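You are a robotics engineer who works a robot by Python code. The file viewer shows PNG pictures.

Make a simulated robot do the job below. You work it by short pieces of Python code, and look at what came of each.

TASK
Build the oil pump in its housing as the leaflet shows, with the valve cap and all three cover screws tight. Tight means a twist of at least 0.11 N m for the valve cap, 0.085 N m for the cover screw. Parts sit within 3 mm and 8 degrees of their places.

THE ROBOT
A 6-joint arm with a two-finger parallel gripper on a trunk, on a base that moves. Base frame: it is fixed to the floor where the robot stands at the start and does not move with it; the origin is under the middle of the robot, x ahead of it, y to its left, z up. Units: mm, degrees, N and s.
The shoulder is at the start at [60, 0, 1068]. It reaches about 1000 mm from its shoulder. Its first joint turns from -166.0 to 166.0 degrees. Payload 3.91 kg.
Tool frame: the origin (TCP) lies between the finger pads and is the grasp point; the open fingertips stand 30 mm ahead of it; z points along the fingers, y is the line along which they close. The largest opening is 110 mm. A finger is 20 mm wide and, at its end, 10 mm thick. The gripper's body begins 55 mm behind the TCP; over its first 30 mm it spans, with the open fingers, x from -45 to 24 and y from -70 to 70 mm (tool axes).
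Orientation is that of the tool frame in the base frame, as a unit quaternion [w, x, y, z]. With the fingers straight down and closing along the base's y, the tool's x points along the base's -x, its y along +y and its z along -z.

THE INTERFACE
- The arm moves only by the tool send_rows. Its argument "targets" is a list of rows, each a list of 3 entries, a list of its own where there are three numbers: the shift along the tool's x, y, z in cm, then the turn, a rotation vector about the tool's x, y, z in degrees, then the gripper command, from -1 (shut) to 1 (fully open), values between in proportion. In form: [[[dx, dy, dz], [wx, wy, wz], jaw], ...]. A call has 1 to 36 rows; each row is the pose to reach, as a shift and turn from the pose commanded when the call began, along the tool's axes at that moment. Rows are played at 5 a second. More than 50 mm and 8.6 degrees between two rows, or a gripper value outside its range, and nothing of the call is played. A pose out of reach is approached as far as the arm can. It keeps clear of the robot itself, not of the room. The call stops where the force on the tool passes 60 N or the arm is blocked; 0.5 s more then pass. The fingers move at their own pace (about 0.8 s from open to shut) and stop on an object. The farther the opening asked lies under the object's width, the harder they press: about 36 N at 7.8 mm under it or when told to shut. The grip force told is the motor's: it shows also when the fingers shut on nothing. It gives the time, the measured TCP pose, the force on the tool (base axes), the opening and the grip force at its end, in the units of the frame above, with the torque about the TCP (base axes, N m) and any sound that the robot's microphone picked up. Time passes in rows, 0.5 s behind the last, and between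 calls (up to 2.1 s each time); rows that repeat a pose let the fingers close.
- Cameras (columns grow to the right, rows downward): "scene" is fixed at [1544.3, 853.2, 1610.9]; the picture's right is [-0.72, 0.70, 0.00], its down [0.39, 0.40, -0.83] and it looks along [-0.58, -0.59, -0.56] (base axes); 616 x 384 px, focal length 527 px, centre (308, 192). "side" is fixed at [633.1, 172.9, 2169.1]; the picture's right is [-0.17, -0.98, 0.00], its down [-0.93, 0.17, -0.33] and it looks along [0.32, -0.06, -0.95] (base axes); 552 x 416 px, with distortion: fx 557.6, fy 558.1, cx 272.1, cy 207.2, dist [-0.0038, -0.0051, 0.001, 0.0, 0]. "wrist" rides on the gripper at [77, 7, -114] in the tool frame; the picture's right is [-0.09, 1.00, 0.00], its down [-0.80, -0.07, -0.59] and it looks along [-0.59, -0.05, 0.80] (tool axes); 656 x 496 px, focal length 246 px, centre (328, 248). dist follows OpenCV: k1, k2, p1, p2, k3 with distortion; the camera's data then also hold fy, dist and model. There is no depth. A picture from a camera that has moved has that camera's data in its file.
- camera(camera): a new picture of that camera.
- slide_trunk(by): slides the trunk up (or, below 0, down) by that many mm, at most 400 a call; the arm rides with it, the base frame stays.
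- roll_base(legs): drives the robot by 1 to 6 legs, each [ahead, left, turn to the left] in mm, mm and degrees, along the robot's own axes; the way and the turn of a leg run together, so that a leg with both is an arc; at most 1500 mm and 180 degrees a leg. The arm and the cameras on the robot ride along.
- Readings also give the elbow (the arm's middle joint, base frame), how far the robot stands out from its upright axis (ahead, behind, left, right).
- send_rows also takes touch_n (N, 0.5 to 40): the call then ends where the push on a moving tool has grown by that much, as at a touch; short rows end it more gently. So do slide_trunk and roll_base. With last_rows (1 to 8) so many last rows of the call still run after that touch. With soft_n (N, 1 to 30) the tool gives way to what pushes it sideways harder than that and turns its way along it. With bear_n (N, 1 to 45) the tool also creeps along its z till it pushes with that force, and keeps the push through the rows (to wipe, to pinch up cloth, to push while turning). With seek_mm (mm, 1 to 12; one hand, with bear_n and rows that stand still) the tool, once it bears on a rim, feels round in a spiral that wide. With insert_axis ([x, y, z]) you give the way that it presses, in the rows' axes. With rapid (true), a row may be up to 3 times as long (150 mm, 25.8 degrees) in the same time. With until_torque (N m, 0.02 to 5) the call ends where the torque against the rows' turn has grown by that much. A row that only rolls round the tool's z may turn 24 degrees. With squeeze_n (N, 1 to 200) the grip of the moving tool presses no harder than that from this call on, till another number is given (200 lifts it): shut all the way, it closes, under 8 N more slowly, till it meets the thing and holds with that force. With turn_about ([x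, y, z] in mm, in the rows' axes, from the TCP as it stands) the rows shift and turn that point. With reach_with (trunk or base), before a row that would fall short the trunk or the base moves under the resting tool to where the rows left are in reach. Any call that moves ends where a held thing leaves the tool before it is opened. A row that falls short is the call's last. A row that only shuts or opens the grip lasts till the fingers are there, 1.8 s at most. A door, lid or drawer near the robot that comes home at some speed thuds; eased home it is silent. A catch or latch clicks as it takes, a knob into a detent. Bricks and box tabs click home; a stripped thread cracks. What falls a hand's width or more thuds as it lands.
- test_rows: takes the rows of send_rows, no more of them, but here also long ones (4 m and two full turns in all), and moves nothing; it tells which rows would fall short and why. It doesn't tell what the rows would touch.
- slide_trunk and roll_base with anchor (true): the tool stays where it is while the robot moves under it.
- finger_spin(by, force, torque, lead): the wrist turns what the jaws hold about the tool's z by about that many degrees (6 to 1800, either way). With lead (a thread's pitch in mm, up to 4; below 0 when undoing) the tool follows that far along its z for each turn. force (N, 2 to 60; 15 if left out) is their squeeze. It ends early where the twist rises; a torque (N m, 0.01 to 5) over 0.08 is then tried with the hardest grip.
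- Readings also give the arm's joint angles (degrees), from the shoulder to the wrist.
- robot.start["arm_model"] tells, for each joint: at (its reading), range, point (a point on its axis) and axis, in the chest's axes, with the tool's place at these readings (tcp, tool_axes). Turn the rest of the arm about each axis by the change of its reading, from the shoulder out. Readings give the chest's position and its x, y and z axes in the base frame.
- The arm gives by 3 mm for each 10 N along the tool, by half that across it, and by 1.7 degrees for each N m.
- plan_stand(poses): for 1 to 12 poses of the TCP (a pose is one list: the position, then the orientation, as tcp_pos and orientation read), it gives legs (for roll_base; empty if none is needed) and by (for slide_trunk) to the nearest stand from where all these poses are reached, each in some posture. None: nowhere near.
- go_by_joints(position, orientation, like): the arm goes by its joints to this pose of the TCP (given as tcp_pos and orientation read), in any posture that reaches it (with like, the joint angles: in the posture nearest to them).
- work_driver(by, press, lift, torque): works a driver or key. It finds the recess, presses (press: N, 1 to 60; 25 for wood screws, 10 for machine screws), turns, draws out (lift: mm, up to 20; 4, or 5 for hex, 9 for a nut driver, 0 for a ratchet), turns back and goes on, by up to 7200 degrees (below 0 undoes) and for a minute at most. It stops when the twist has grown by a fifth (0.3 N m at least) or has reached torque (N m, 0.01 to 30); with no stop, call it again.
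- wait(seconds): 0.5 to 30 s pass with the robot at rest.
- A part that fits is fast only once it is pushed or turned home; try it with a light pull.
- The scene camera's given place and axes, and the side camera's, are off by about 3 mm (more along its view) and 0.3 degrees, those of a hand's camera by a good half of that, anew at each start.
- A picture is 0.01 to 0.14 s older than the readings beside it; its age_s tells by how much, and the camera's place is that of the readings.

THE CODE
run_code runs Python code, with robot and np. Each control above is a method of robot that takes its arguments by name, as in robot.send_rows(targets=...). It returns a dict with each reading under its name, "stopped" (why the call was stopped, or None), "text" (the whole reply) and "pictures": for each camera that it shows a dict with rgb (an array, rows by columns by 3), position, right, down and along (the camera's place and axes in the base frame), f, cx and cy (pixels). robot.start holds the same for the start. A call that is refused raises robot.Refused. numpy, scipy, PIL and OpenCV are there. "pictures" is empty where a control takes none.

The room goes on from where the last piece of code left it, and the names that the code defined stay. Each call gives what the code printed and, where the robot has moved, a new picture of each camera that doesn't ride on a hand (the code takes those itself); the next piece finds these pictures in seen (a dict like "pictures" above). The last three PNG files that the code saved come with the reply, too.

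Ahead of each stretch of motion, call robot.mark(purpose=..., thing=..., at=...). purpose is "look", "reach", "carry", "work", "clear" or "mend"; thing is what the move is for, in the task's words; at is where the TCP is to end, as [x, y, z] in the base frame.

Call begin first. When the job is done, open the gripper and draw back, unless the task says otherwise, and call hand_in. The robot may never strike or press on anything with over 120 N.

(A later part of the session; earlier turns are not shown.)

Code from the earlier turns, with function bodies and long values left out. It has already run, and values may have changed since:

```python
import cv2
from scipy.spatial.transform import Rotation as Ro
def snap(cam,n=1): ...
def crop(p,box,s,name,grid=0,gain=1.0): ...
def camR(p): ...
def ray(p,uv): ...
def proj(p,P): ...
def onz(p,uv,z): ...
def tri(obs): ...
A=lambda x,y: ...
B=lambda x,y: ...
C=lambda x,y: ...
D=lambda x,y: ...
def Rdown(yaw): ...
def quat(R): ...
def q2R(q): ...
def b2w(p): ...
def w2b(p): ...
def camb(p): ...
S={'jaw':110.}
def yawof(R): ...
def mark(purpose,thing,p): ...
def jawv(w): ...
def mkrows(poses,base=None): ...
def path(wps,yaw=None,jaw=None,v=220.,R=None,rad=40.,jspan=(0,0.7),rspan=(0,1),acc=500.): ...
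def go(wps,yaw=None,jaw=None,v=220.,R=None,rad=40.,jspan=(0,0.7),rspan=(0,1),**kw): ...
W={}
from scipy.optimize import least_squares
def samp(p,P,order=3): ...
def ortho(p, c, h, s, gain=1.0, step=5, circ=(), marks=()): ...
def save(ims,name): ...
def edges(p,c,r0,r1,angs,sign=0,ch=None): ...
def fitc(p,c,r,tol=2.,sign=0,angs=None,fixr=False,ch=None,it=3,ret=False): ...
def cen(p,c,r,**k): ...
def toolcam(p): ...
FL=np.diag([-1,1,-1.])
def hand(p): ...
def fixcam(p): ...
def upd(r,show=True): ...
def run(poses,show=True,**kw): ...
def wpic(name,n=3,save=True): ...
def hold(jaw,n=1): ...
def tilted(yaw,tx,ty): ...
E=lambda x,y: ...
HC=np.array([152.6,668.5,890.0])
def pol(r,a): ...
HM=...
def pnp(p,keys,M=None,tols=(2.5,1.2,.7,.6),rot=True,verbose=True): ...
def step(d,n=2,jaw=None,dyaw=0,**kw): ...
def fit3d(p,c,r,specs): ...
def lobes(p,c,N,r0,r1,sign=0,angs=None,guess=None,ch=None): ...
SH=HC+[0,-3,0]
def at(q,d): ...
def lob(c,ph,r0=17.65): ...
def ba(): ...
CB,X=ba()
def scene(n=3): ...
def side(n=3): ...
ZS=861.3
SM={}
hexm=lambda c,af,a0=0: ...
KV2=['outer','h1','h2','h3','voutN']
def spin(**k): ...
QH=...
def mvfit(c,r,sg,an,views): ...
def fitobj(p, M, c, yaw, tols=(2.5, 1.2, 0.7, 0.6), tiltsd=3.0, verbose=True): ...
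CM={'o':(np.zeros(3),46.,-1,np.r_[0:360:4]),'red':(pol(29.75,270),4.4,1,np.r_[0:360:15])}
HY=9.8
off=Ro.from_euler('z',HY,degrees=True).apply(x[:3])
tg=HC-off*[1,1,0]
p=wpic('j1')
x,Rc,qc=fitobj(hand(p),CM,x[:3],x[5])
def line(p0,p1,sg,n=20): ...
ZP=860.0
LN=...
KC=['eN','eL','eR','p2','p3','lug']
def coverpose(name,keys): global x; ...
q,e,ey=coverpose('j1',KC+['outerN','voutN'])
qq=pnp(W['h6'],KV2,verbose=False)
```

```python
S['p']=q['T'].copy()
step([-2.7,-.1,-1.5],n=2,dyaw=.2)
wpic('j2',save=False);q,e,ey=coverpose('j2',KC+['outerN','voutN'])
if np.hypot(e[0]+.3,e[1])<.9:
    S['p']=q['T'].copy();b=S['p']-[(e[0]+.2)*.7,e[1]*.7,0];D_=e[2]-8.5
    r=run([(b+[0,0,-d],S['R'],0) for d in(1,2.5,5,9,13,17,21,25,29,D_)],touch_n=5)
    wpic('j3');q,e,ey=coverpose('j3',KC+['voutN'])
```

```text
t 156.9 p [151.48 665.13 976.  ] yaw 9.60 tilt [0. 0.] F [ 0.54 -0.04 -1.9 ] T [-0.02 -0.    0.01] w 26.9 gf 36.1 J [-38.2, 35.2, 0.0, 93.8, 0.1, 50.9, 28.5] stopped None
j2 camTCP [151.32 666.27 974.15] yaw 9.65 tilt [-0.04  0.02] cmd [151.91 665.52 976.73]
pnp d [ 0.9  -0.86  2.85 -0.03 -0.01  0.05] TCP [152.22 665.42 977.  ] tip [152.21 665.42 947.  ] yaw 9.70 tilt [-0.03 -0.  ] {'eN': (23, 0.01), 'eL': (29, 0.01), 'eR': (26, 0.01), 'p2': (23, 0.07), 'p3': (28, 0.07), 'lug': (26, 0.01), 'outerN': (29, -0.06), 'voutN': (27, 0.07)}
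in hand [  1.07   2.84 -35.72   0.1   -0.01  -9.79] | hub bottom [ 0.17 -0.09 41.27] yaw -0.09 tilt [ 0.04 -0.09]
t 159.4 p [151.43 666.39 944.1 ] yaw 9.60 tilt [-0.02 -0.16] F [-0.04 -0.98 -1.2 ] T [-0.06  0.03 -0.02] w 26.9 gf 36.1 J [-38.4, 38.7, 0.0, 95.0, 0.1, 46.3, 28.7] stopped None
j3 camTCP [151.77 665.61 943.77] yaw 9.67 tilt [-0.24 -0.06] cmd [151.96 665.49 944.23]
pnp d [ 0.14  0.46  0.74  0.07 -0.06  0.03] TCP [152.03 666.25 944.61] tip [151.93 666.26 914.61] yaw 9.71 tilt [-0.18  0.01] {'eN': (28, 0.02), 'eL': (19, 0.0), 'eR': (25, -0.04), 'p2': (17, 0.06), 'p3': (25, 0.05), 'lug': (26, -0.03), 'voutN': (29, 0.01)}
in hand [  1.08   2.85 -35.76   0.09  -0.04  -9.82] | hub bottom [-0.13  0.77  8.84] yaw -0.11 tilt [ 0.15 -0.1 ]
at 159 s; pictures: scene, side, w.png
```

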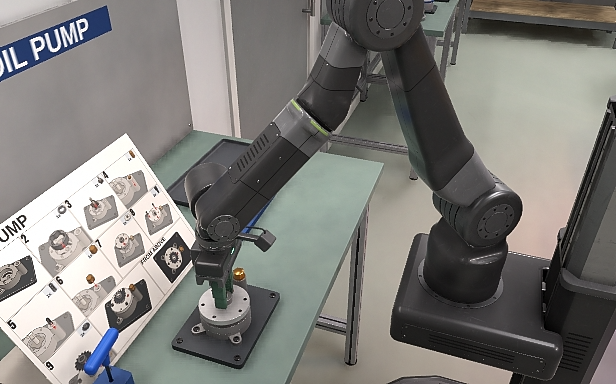

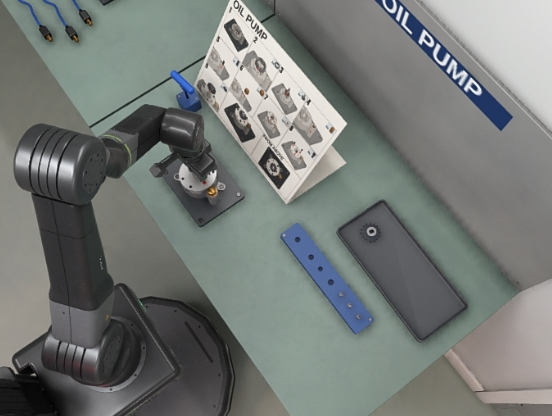

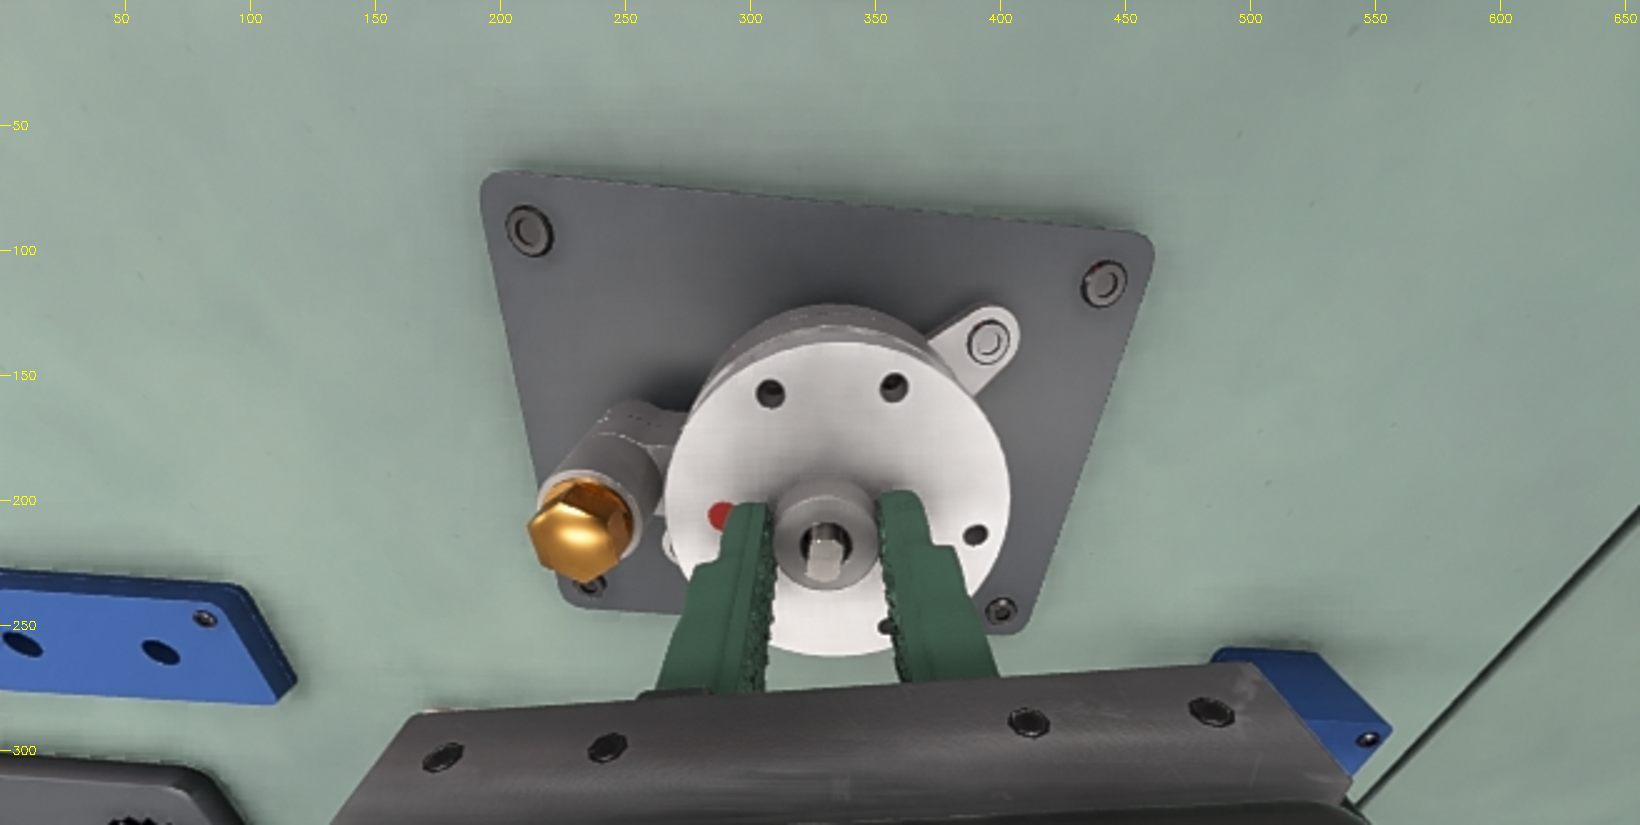

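```python
S['p']=q['T'].copy();b=S['p']+[.1,-.6,0]
mark('work','cover',b+[0,0,-9])
r=run([(b+[0,0,-d],S['R'],0) for d in(.6,1.6,3,4.5,6,8,10,12,14,16)],touch_n=12)
wpic('j4');q,e,ey=coverpose('j4',KC+['voutN'])
sc=scene();crop(sc,(185,255,275,345),9,'c.png',5,gain=1.2)
```

```text
t 161.9 p [151.75 664.11 934.9 ] yaw 9.60 tilt [ 0.07 -0.09] F [ 0.54 -0.71  0.  ] T [ 0.02 -0.03  0.02] w 26.9 gf 36.2 J [-38.3, 39.5, 0.0, 95.3, 0.0, 45.1, 28.6] stopped stopped in row 10: the force on the tool changed by as much as was asked; the commanded pose now lies on the row's line, as far along as the tool got
   > stopped in row 10: the force on the tool changed by as much as was asked; the commanded pose now lies on the row's line, as far along as the tool got
   (resynced)
j4 camTCP [152.01 665.17 936.23] yaw 9.64 tilt [-0.05 -0.01] cmd [151.75 664.11 934.9 ]
pnp d [-0.02  0.25  0.55  0.03  0.02  0.15] TCP [151.93 665.67 936.76] tip [151.89 665.68 906.76] yaw 9.79 tilt [-0.07  0.02] {'eN': (31, 0.04), 'eL': (18, 0.03), 'eR': (30, -0.02), 'p2': (19, 0.11), 'p3': (18, 0.06), 'lug': (26, -0.01), 'voutN': (27, 0.09)}
in hand [  1.06   2.87 -35.73   0.11   0.07  -9.82] | hub bottom [-0.18  0.22  1.02] yaw -0.03 tilt [ 0.16 -0.12]
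at 162 s; pictures: scene, side, w.png, c.png
```

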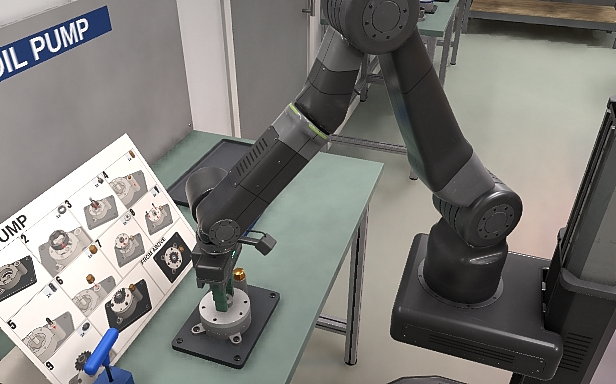

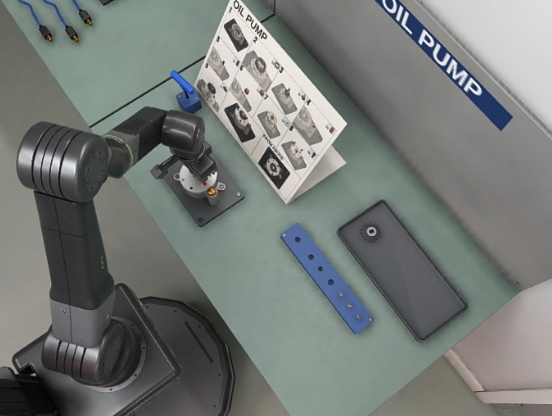

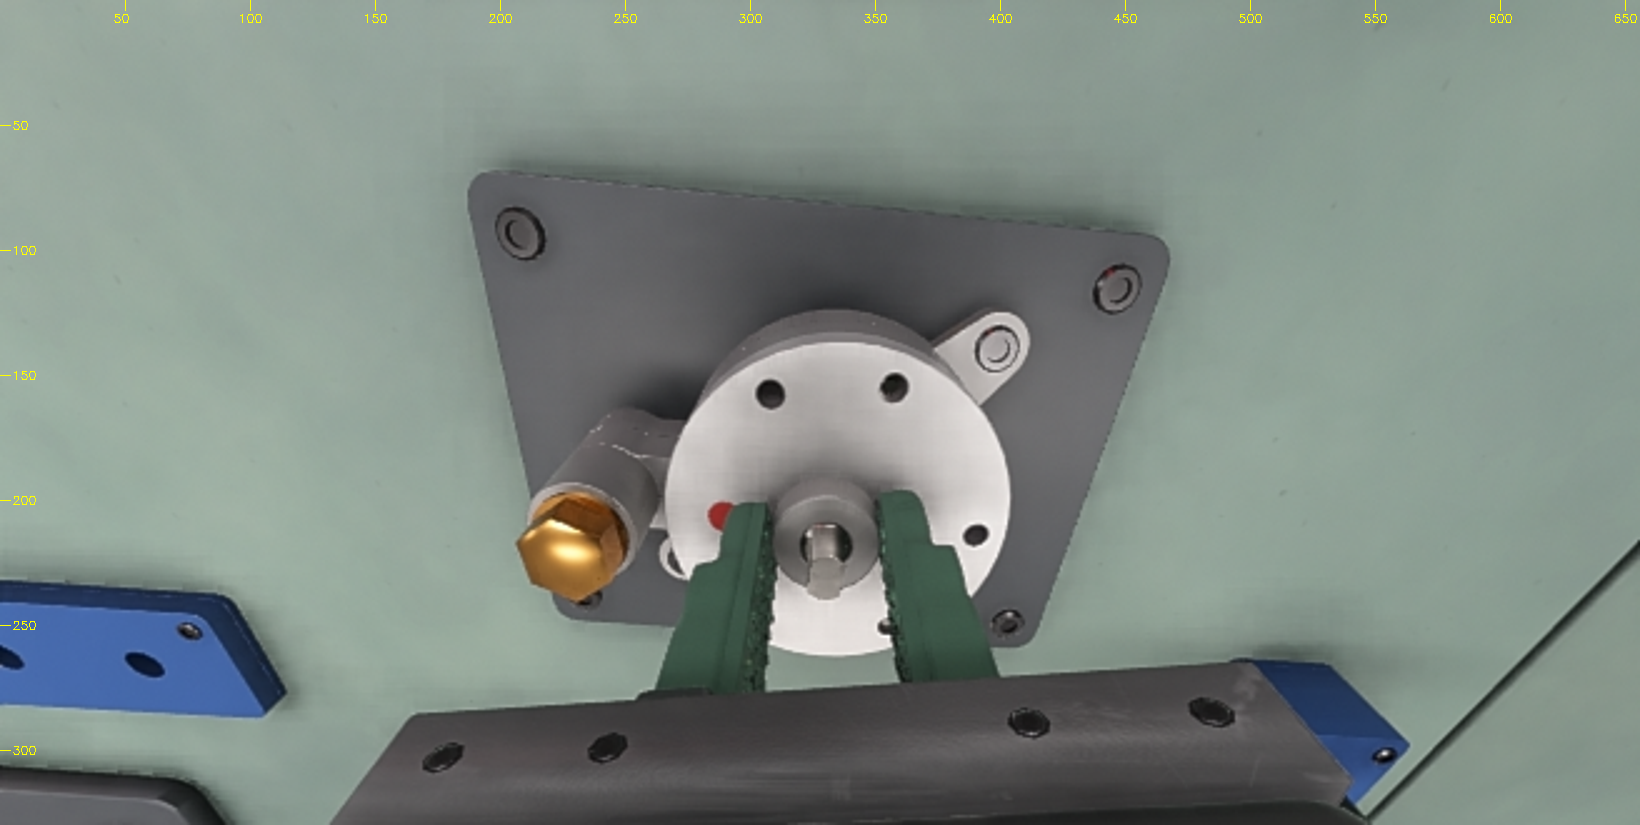

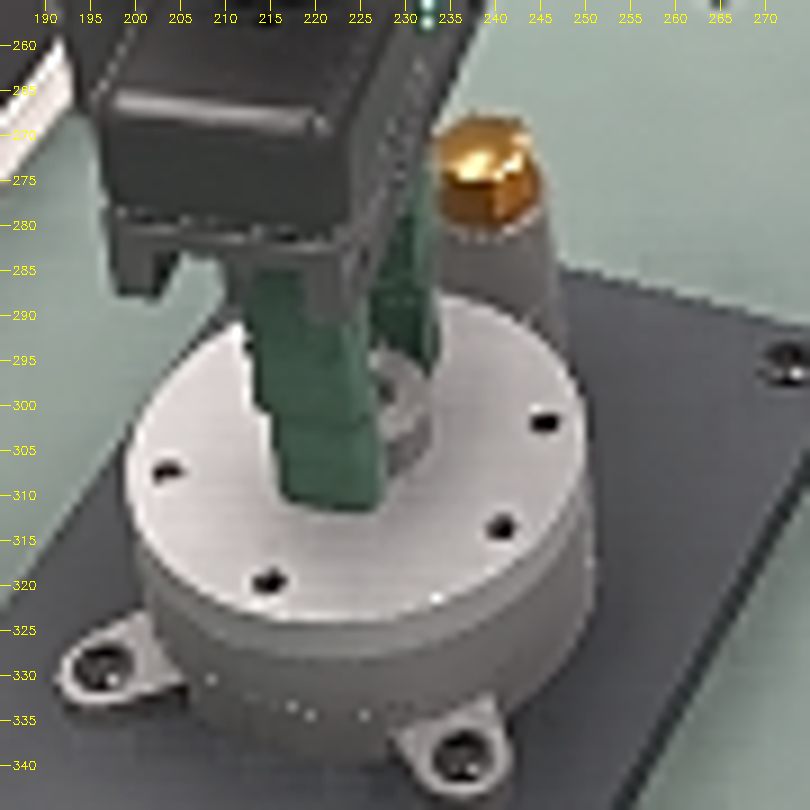

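```python
S['p']=q['T'].copy()
mark('clear','cover',S['p']+[0,0,36])
run(hold(36,2)+path([S['p']+[0,0,36]],jaw=36,v=120))
p=wpic('j5',save=False);q=pnp(p,KC+['voutN']);S['p']=q['T'].copy();QH['j5']=q
xc,Rc,qc=fitobj(q,CM,HC+[0,0,10],0)
a_=ortho(q,HC+[0,0,10],50,7)
mark('reach','cover screw',[257.1,232.2,898.3])
go([[190,520,978],[257,240,945],[257.1,232.2,915]],yaw=0,jaw=20,jspan=(.3,1),rad=50)
p=wpic('k1');q=pnp(p,['hs','hp','hg'],SM)
print(fitc(q,[257.2,270,ZS],6.8,2,1))
save([a_]+[ortho(q,[257.1,y,871.8],12,16,1.5,circ=[(257.1,y,5)]) for y in(168,200,232)],'a.png')
```

```text
t 163.8 p [150.94 665.62 971.7 ] yaw 9.60 tilt [-0.02 -0.16] F [-0.49  0.58  0.4 ] T [-0.02 -0.   -0.01] w 36.1 gf 0.0 J [-38.3, 35.6, 0.0, 94.0, 0.0, 50.3, 28.6] stopped None
j5 camTCP [150.81 665.43 970.76] yaw 9.65 tilt [-0.09 -0.1 ] cmd [151.93 665.67 972.76]
pnp d [ 1.18  0.29  2.05 -0.01  0.05  0.07] TCP [151.89 665.8  972.74] tip [151.81 665.74 942.74] yaw 9.71 tilt [-0.14 -0.11] {'eN': (29, -0.02), 'eL': (29, 0.02), 'eR': (29, -0.05), 'p2': (24, -0.04), 'p3': (27, 0.04), 'lug': (26, -0.01), 'voutN': (28, 0.06)}
obj [152.46 668.68 901.08   0.     0.38  -0.04] {'o': (66, -0.04), 'red': (13, -0.09), 'h30': (23, 0.03), 'h90': (24, -0.01), 'h165': (24, 0.06), 'h210': (24, 0.05), 'h330': (22, -0.06)}
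t 167.7 p [254.38 230.56 914.9 ] yaw -0.06 tilt [-0.1  -0.06] F [-0.09 -0.63  0.8 ] T [-0.02 -0.    0.01] w 20.2 gf 0.1 J [15.0, 48.8, 0.0, 80.8, -0.1, 50.4, -15.0] stopped None
k1 camTCP [256.59 231.94 914.48] yaw 0.05 tilt [ 0.05 -0.08] cmd [257.1 232.2 915. ]
pnp d [-1.4  -1.55 -0.7  -0.05 -0.02  0.02] TCP [255.22 230.33 913.8 ] tip [255.25 230.26 883.8 ] yaw 0.07 tilt [ 0.07 -0.12] {'hs': (36, -0.06), 'hp': (36, -0.04), 'hg': (36, -0.05)}
[257.13 269.86   7.14   0.05]
at 168 s; pictures: scene, side, w.png, a.png
```

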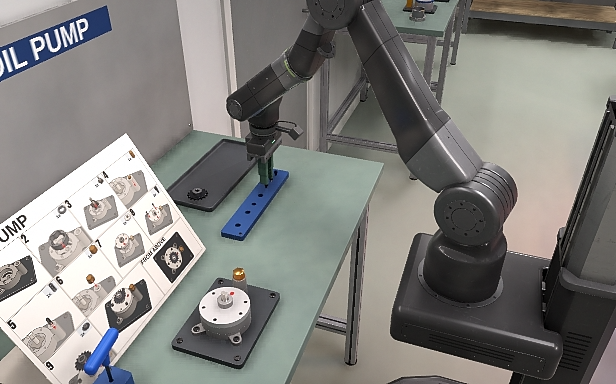

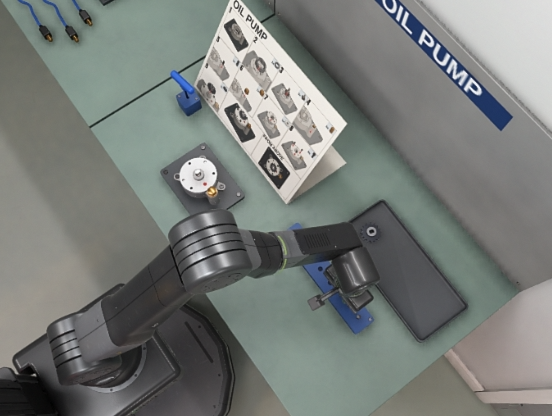

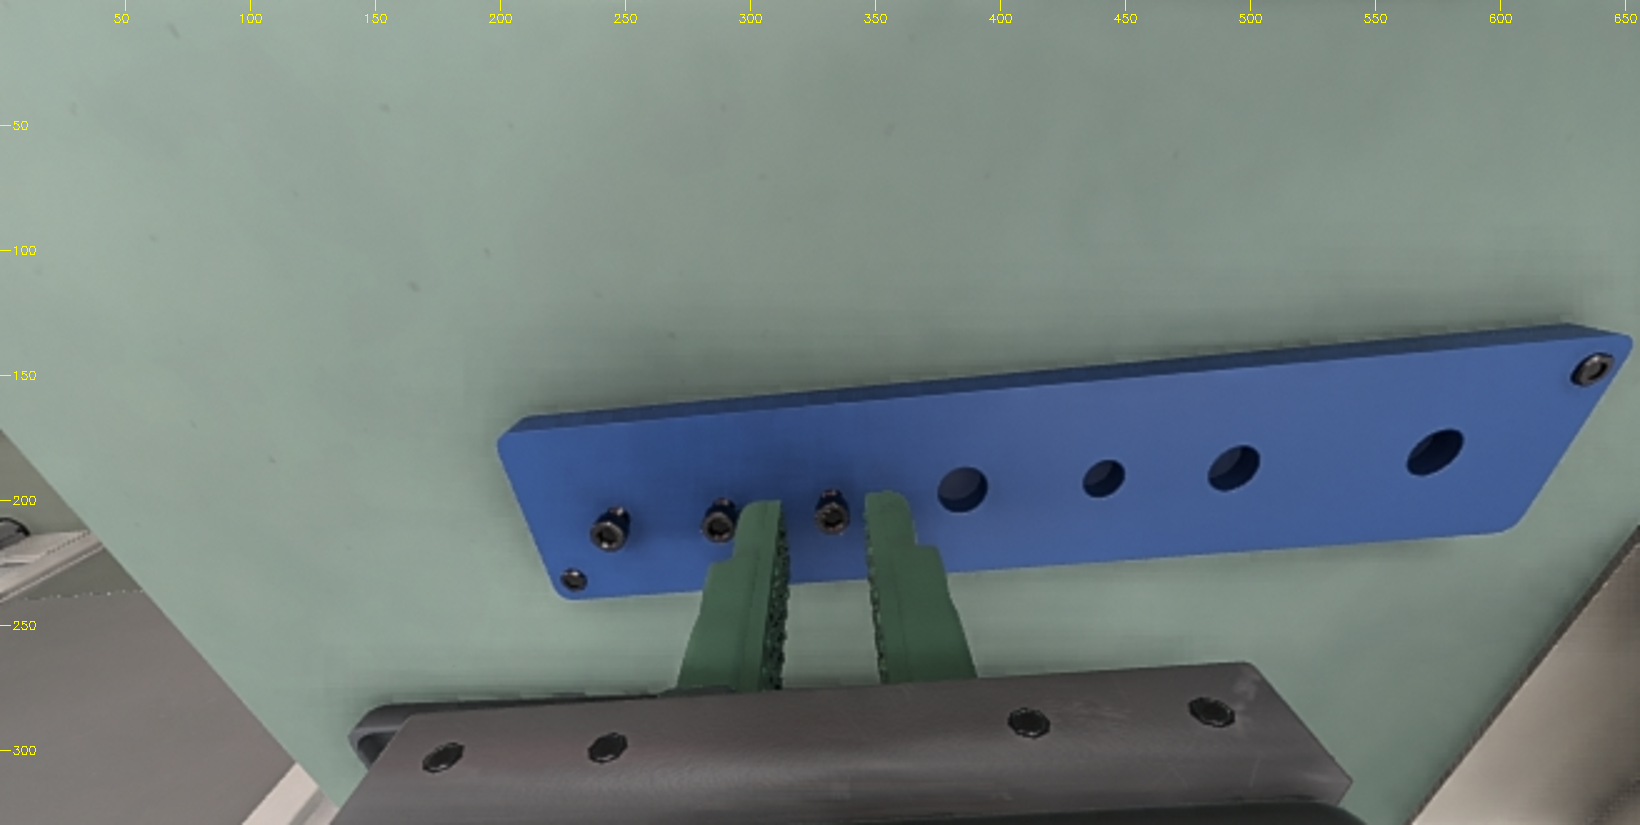

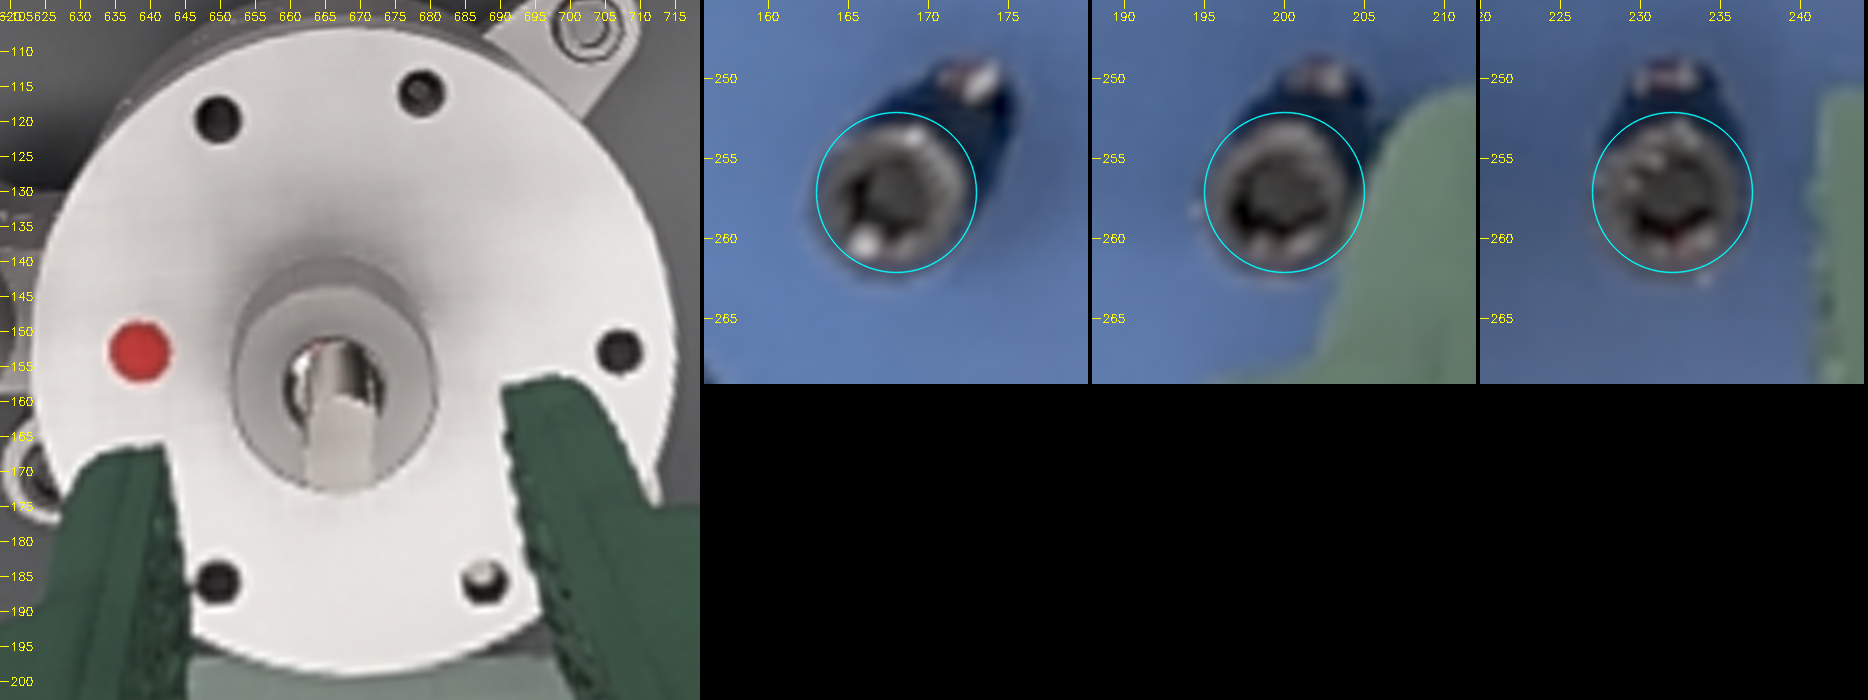

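```python
SM['hc']=(np.array([257.15,269.9,ZS]),7.17,1,np.r_[0:360:10])
CM2=dict(CM);CM2['o']=(np.zeros(3),46.,-1,np.r_[-80:150:4])
x3,R3,qc3=fitobj(W['a3'],CM2,[405,101.5,862.5],-147,tiltsd=.1)
def unwrap(p,c,r,a0,a1,z0,z1,s=12,gain=1.6):
    an=np.radians(np.linspace(a0,a1,int(np.radians(abs(a1-a0))*r*s/2)));zz=np.arange(z1,z0,-1/s)
    P=np.stack([c[0]+r*np.cos(an)[None]+0*zz[:,None],c[1]+r*np.sin(an)[None]+0*zz[:,None],c[2]+zz[:,None]+0*an[None]],-1)
    a=np.ascontiguousarray((255*(np.clip(samp(p,P),0,255)/255)**(1/gain)).astype(np.uint8))
    for z in range(int(z0)+1,int(z1)):
        k=int((z1-z)*s);cv2.line(a,(0,k),(8,k),(255,255,0))
        if z%2==0:cv2.putText(a,str(z),(10,k+4),0,.4,(255,255,0))
    return a
sc=scene(6);sc_0=dict(CB['sc'])
save([unwrap(qc3,[0,0,0],46,-100,0,-16,4,20),unwrap(sc,HC,46,70,130,-6,14,20,1),unwrap(sc_0,HC,46,70,130,-6,14,20,1)],'a.png')
```

```text
obj [ 405.58  100.71  861.93    0.04    0.01 -146.93] {'o': (51, 0.01), 'red': (24, -0.0), 'h30': (24, -0.01), 'h90': (24, -0.04), 'h165': (23, -0.1), 'h210': (24, -0.0), 'h330': (22, 0.06)}
at 168 s; pictures: a.png
```

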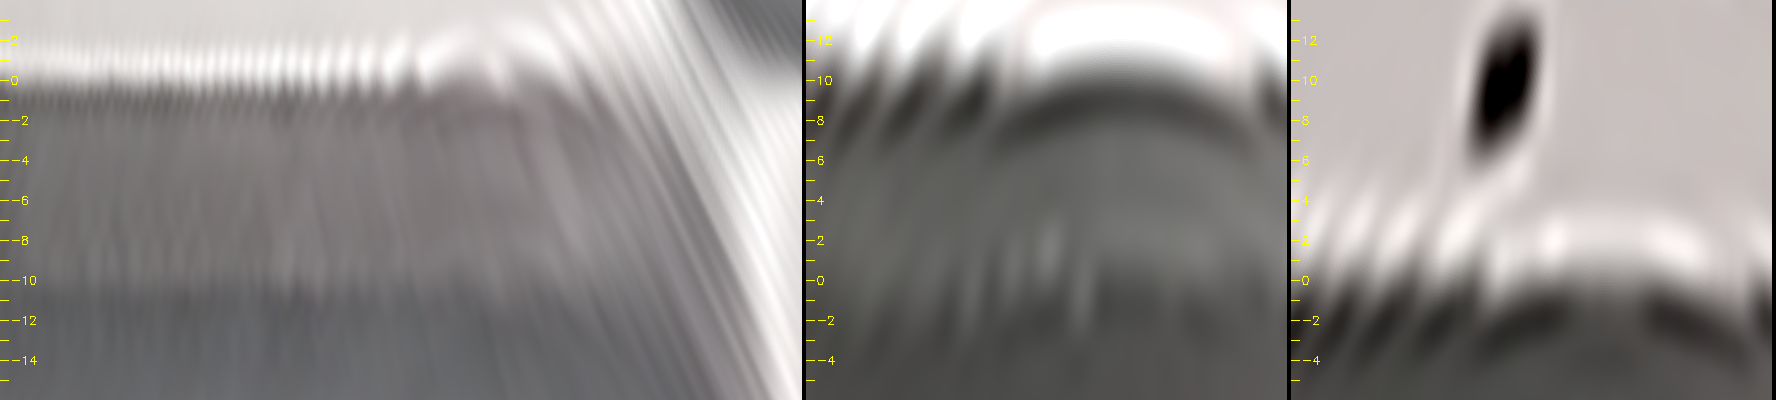

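```python
CT=np.array([152.5,668.65,900.9])
for k,(c,r_,sg,an) in CM.items(): HM['c'+k]=(c+CT,r_,sg,an)
KS=['co','cred','ch30','ch165']
KP=['hp','hg','hc']
S['p']=q['T'].copy()
tg=np.array([257.3,231.8,898.3])
mark('reach','cover screw',tg)
run(path([tg+[0,0,8],tg],yaw=0,jaw=17,v=60))
p=wpic('k2',save=False);q=pnp(p,KP,SM);e=tg-q['T'];print(e)
S['p']=q['T'].copy()
b=S['p']+(e*.8 if np.abs(e).max()>.5 else 0)
r=run([(b,S['R'],0)]*2+[(b,S['R'],0)]*3,squeeze_n=20)
p=wpic('k3',save=False);q=pnp(p,KP,SM);zs=871.8-q['T'][2];print(zs)
save([ortho(hand(p),[0,0,zs],14,24,1.5,circ=[(0,0,5)])],'a.png')
```

```text
t 168.5 p [256.12 232.26 898.6 ] yaw -0.06 tilt [-0.16  0.04] F [-0.53 -0.4  -0.5 ] T [ 0.04 -0.02  0.01] w 17.1 gf 0.2 J [14.8, 50.4, 0.0, 80.9, -0.1, 48.7, -14.7] stopped None
k2 camTCP [256.17 232.66 899.56] yaw 0.08 tilt [-0.11 -0.09] cmd [257.3 231.8 898.3]
pnp d [ 0.11 -0.3  -0.89 -0.04 -0.01  0.02] TCP [256.31 232.32 898.69] tip [256.25 232.25 868.69] yaw 0.10 tilt [-0.1  -0.12] {'hp': (36, -0.04), 'hg': (36, -0.01), 'hc': (36, 0.01)}
[ 0.99 -0.52 -0.39]
t 170.2 p [256.57 232.71 898.5 ] yaw 0.10 tilt [0. 0.] F [-0.23  0.45  1.3 ] T [0.01 0.02 0.  ] w 8.8 gf 21.0 J [14.8, 50.5, 0.0, 80.7, 0.2, 48.7, -15.0] stopped None
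   > mean force: [0.1, -0.03, 0.18]
k3 camTCP [257.05 231.96 897.89] yaw 0.01 tilt [0.01 0.21] cmd [257.1  231.9  898.38]
pnp d [ 0.32  0.21  0.05 -0.06 -0.02  0.11] TCP [257.41 232.2  897.97] tip [257.42 232.28 867.97] yaw 0.12 tilt [0.03 0.15] {'hp': (35, -0.02), 'hg': (36, -0.03), 'hc': (36, -0.0)}
-26.174051780009336
at 170 s; pictures: scene, side, a.png
```

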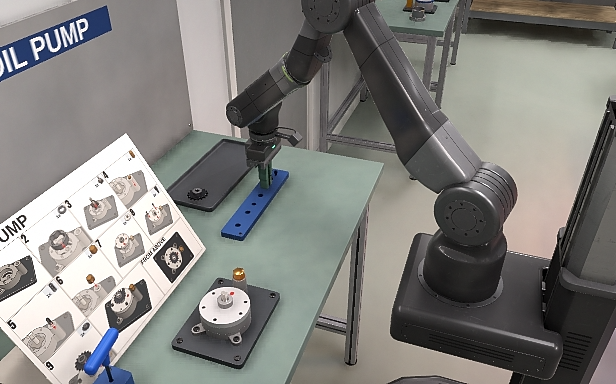

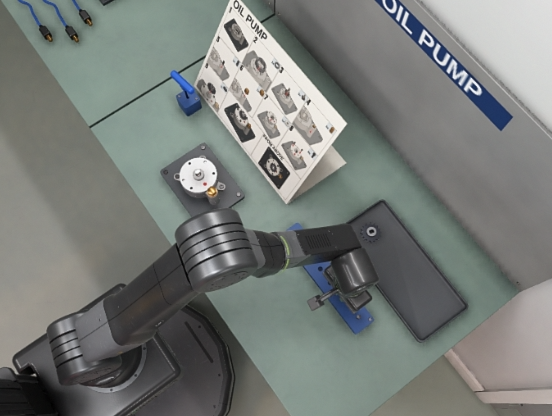

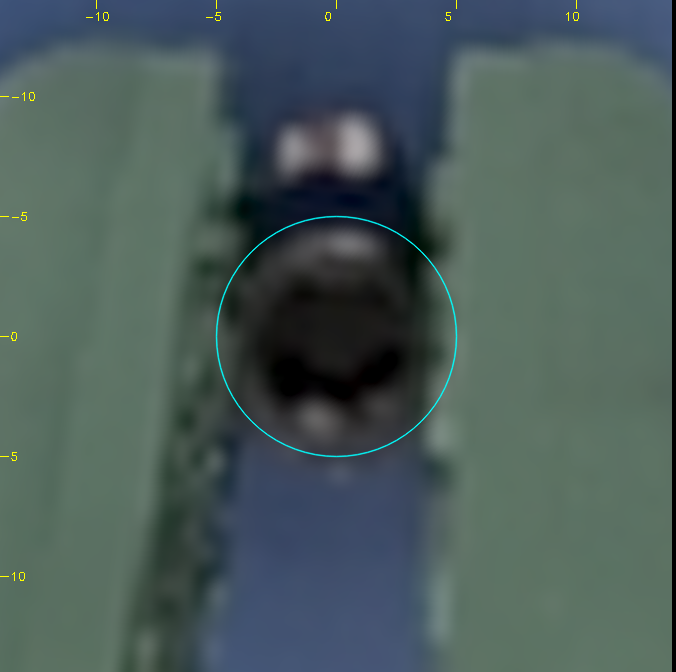

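```python
H1=CT+pol(38,90);S['p']=q['T'].copy()
mark('carry','cover screw',H1+[0,0,36])
go([S['p']+[0,0,70],H1+[25,-70,98],H1+[0,0,90],H1+[0,0,54]],yaw=0,rad=35)
KS1=['co','cred','ch30','ch165','ch210','ch330']
p=wpic('k4',save=False);q=pnp(p,KS1);print(at(q,[0,0,-46])-H1)
crop(p,(280,150,380,250),8,'b.png',10,gain=1.3)
save([ortho(hand(p),[0,0,zs],14,24,1.5,circ=[(0,0,5)]),ortho(hand(p),[0,0,-46],14,24,1.5,circ=[(0,0,3)])],'a.png')
```

```text
t 174.5 p [155.   706.79 955.4 ] yaw 0.10 tilt [0. 0.] F [ 0.89  0.45 -0.4 ] T [ 0.01 -0.    0.04] w 8.8 gf 21.7 J [-41.9, 39.7, 0.0, 90.3, 0.1, 49.9, 41.8] stopped None
k4 camTCP [154.22 704.87 954.18] yaw 0.00 tilt [ 0.05 -0.03] cmd [152.5  706.65 954.9 ]
pnp d [ 1.11  2.25  1.44 -0.02  0.02  0.12] TCP [155.31 707.24 955.59] tip [155.33 707.22 925.59] yaw 0.12 tilt [ 0.04 -0.05] {'co': (71, -0.03), 'cred': (18, 0.0), 'ch165': (16, 0.09), 'ch210': (22, 0.07), 'ch330': (24, 0.01)}
[2.84 0.55 8.69]
at 174 s; pictures: scene, side, b.png, a.png
```

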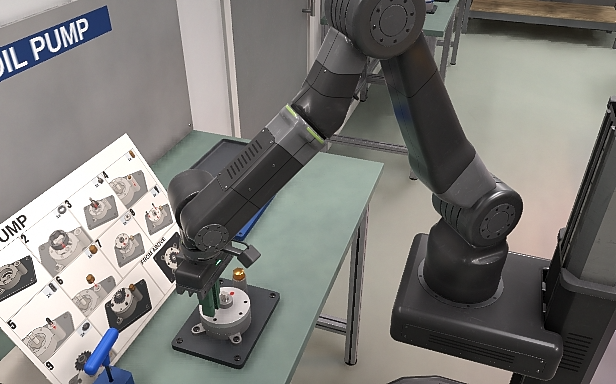

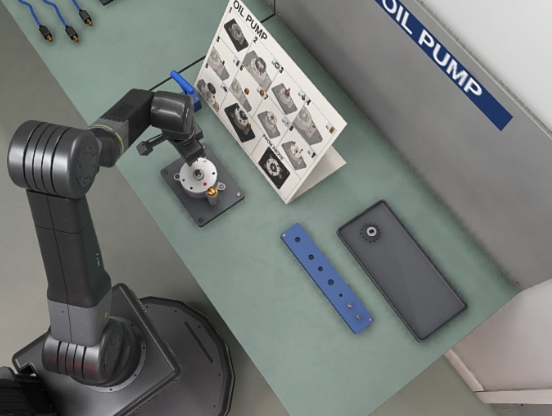

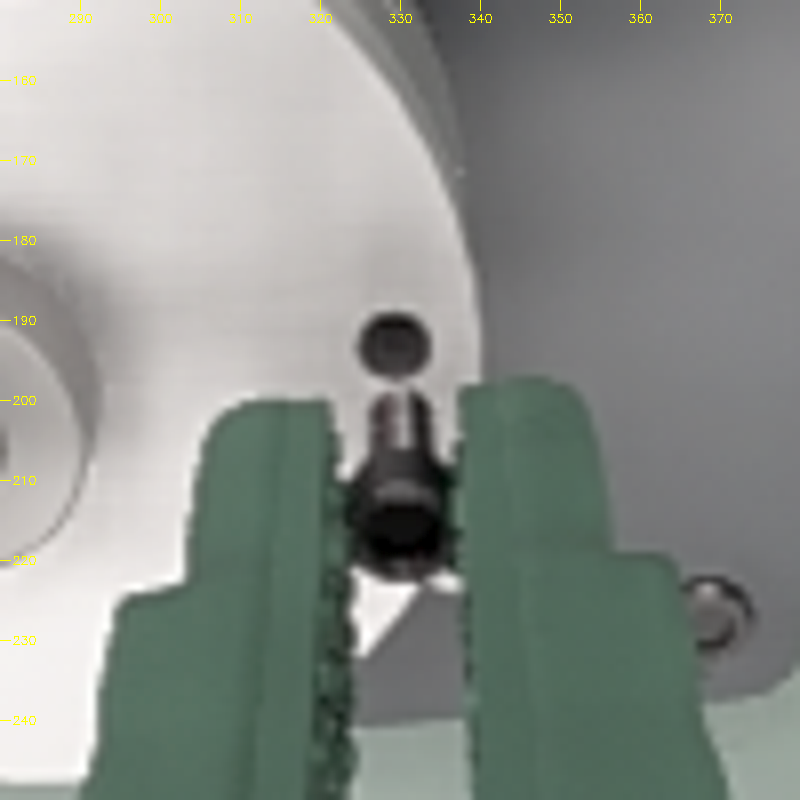

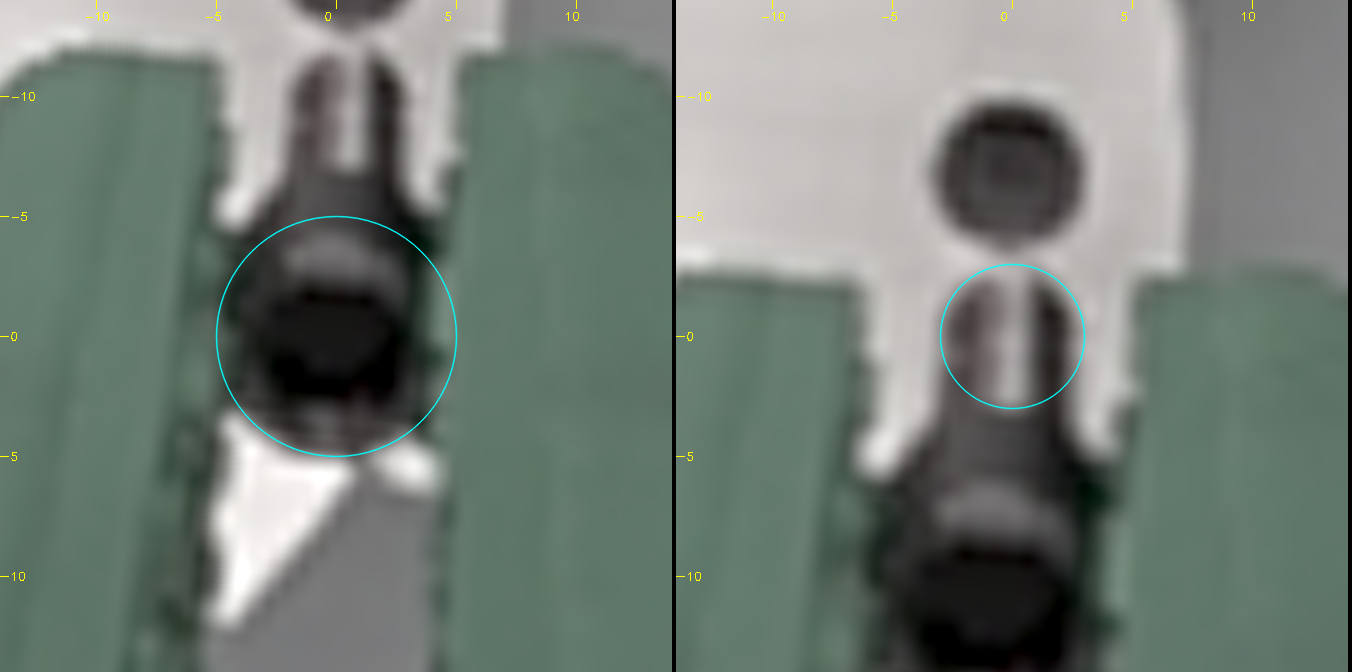

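```python
ST=np.array([.1,-.1,-46])
def seat_screw(H,keys,tag):
    global p,q
    S['p']=q['T'].copy();e=H+[0,0,1.8]-at(q,ST);b=S['p']+e
    run([(b+[0,0,-e[2]*f],S['R'],0) for f in(.6,.2,0)])
    for i in range(3):
        p=wpic(tag+'a%d'%i,save=False);q=pnp(p,keys,verbose=False);e=at(q,ST)-H;print('tip',e);S['p']=q['T'].copy()
        if np.hypot(*e[:2])<.75:break
        step([-e[0]*.7,-e[1]*.7,-.3],n=1)
    else: return
    b=S['p']-[e[0]*.7,e[1]*.7,0]
    run([(b+[0,0,-d],S['R'],0) for d in(.7,1.8,3.2,5.5,8,10,11.5,13,14.5,16)],touch_n=4)
    p=wpic(tag+'b',save=False);q=pnp(p,keys);e=at(q,ST)-H;print('tip',e);S['p']=q['T'].copy()
    save([ortho(hand(p),[0,0,zs],14,24,1.5,circ=[(0,0,5)]),ortho(q,H,14,24,1.5,circ=[(*H[:2],3.25)])],'a.png')
seat_screw(H1,KS1,'k5')
```

```text
t 175.4 p [151.48 704.62 948.3 ] yaw 0.10 tilt [0. 0.] F [ 0.72 -0.13 -0.2 ] T [ 0.03 -0.01 -0.01] w 8.8 gf 21.9 J [-42.0, 40.1, 0.0, 91.1, 0.0, 48.7, 42.0] stopped None
k5a0 camTCP [151.11 706.08 948.53] yaw 0.00 tilt [ 0.02 -0.07] cmd [152.37 706.79 948.7 ]
tip [-0.14 -0.38  2.17]
t 177.7 p [152.32 706.1  936.2 ] yaw 0.10 tilt [0. 0.] F [-0.4  -0.81 -0.3 ] T [ 0.05 -0.   -0.02] w 8.8 gf 21.5 J [-42.0, 41.4, 0.0, 91.3, 0.1, 47.2, 41.9] stopped stopped in row 9: the force on the tool changed by as much as was asked; the commanded pose now lies on the row's line, as far along as the tool got
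   > stopped in row 9: the force on the tool changed by as much as was asked; the commanded pose now lies on the row's line, as far along as the tool got
   (resynced)
k5b camTCP [152.85 706.45 936.61] yaw 0.11 tilt [ 0.08 -0.  ] cmd [152.32 706.1  936.2 ]
pnp d [-0.25  0.26  0.67 -0.02  0.01  0.05] TCP [152.59 706.74 937.26] tip [152.63 706.73 907.26] yaw 0.16 tilt [ 0.07 -0.02] {'co': (70, -0.02), 'cred': (11, 0.0), 'ch165': (15, 0.1), 'ch210': (23, 0.1), 'ch330': (24, 0.01)}
tip [ 0.25 -0.02 -9.64]
at 178 s; pictures: scene, side, a.png
```

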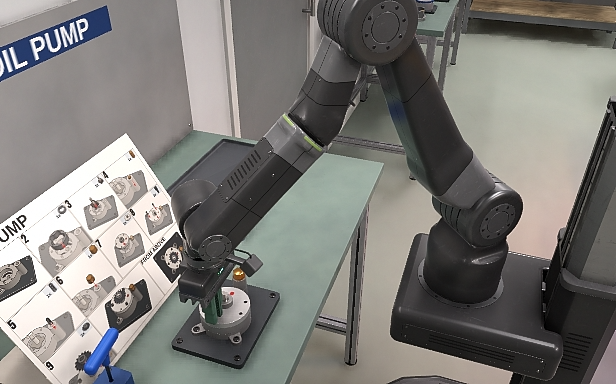

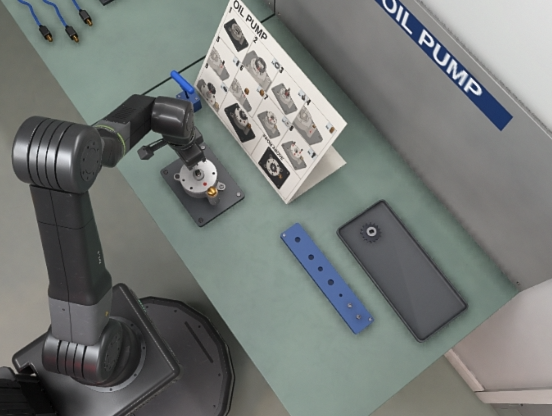

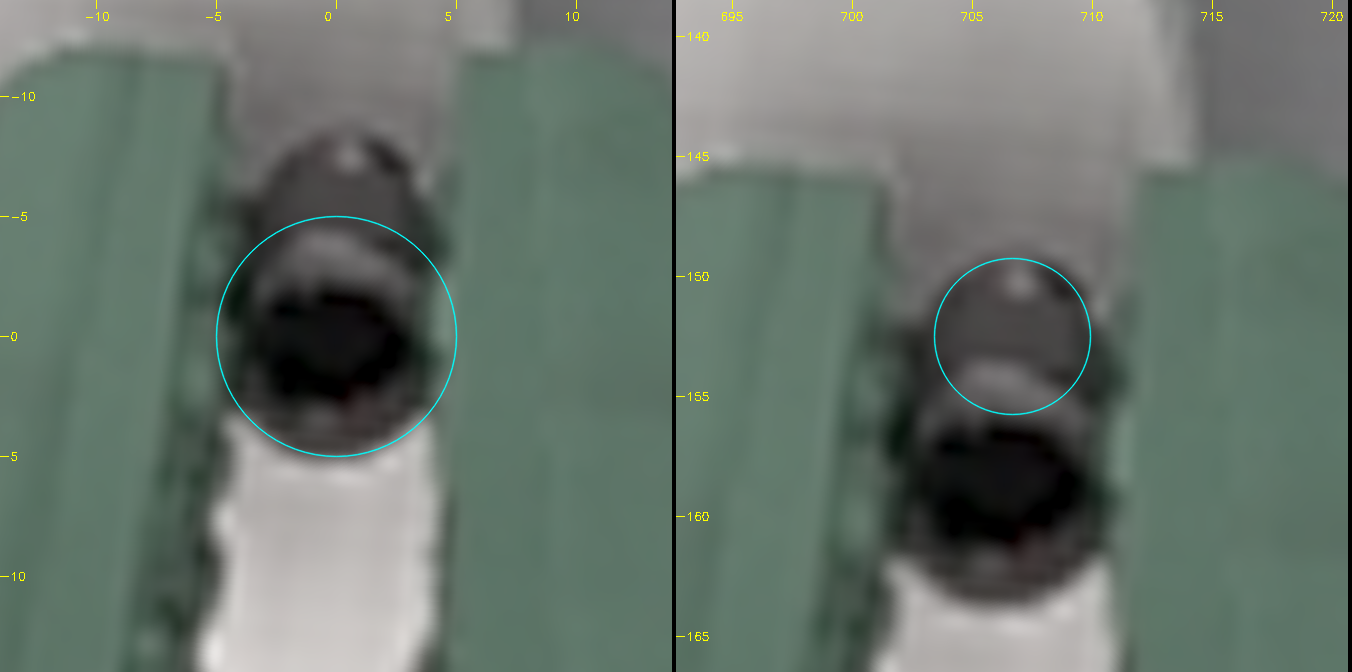

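```python
mark('work','cover screw',S['p']+[0,0,-4])
spin(by=720,force=15,torque=0.13,lead=0.8)
p=wpic('k6',save=False);q=pnp(p,KS1)
def headh(q,H,h0):
    # height of the head's top over the cover, from the far rim (screw axis through the hole)
    yw=yawof(q['H']@FL);an=yw+np.r_[-70:71:7];h=h0
    for i in range(4):
        o=fitc(q,H+[0,0,h],4.9,1.8,1,an,fixr=True);d=(o[:2]-H[:2])@pol(1,yw)[:2];sl=((H-q['position'])@pol(1,yw))/(q['position'][2]-H[2]-h);h+=d/sl
    return round(h,2),o[:2]-H[:2],round(o[3],2)
print(headh(pnp(W['k5b'],KS1,verbose=False),H1,10),headh(q,H1,8.5))
save([ortho(q,H1+[0,0,8.5],14,24,1.5,circ=[(*H1[:2],4.9)])],'a.png')
```

```text
t 207.8 p [151.78 707.49 934.1 ] yaw -1.30 tilt [ 0.06 -0.1 ] F [-0.04 -0.31  0.3 ] T [-0.03 -0.01 -0.01] w 15.4 gf 0.0 J [-42.2, 41.6, 0.0, 91.3, -0.2, 47.0, 43.6] stopped None
   > mean force: [-0.69, -0.69, -0.28]
   > fingers rolled: 720.0
   > strokes: 6
k6 camTCP [152.11 707.37 935.48] yaw -1.28 tilt [ 0.1  -0.26] cmd [151.78 707.49 934.1 ]
pnp d [ 0.26  0.28  0.26 -0.02 -0.01  0.07] TCP [152.39 707.7  935.75] tip [152.45 707.55 905.75] yaw -1.21 tilt [ 0.11 -0.29] {'co': (71, -0.01), 'cred': (19, -0.03), 'ch165': (15, 0.14), 'ch210': (21, 0.1), 'ch330': (24, -0.03)}
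(np.float64(10.9), array([ 0.  , -0.17]), np.float64(0.1)) (np.float64(9.03), array([-0.  ,  0.02]), np.float64(0.09))
at 208 s; pictures: scene, side, a.png
```

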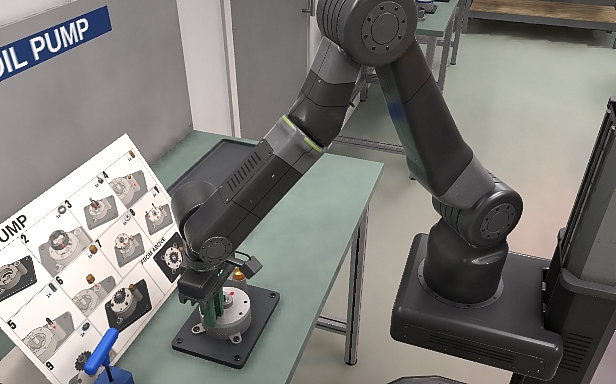

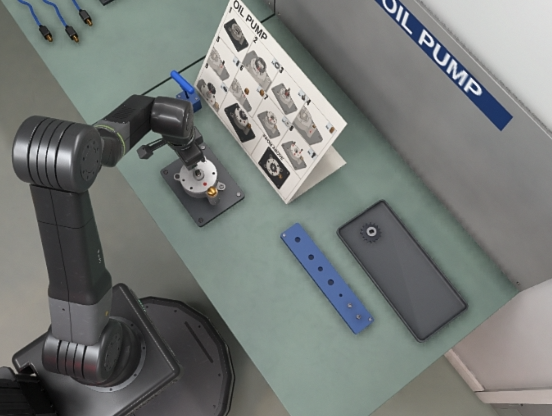

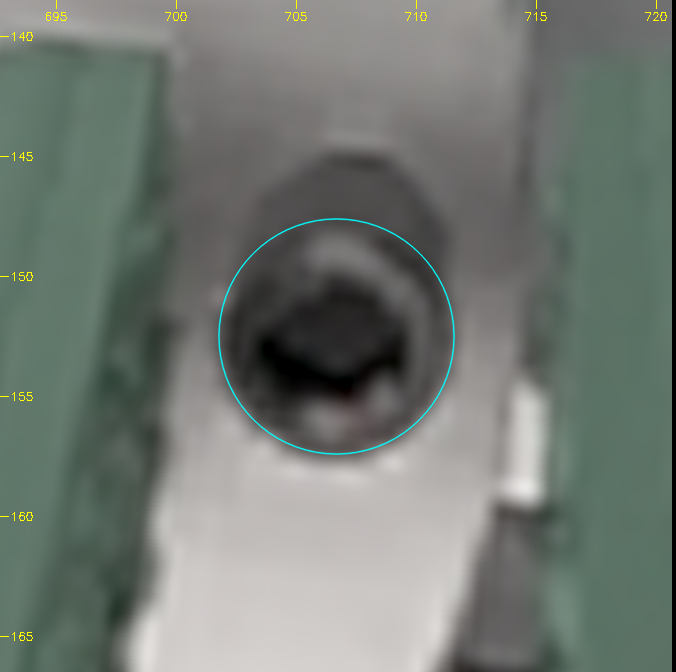

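```python
spin(by=1680,force=15,torque=0.13,lead=0.55)
p=wpic('k7');q=pnp(p,KS1)
print(headh(q,H1,6))
save([ortho(q,H1+[0,0,6],14,24,1.5,circ=[(*H1[:2],4.9)]),ortho(q,H1,14,24,1.5,circ=[(*H1[:2],4.9)])],'a.png')
```

```text
t 265.4 p [151.47 707.31 935.  ] yaw 38.29 tilt [ 0.32 -0.7 ] F [-0.49  0.13 -0.3 ] T [-0.01  0.03 -0.03] w 16.1 gf 0.0 J [-42.4, 41.6, 0.0, 91.5, -0.9, 47.1, 4.6] stopped the twist at the wrist rose to the torque asked for
   > mean force: [0.25, 0.15, -0.39]
   > fingers rolled: 1089.0
   > strokes: 11
   > stopped: the twist at the wrist rose to the torque asked for
k7 camTCP [150.73 706.67 934.72] yaw 38.37 tilt [ 0.36 -0.68] cmd [151.47 707.31 935.  ]
pnp d [ 1.15 -0.16  0.62  0.03 -0.02 -0.24] TCP [152.09 706.3  935.38] tip [152.28 705.96 905.38] yaw 38.12 tilt [ 0.37 -0.65] {'co': (70, -0.03), 'cred': (10, 0.03), 'ch30': (15, 0.03), 'ch165': (16, 0.13), 'ch210': (15, 0.12), 'ch330': (21, 0.1)}
(np.float64(5.99), array([-0.06,  0.08]), np.float64(0.05))
at 265 s; pictures: scene, side, w.png, a.png
```

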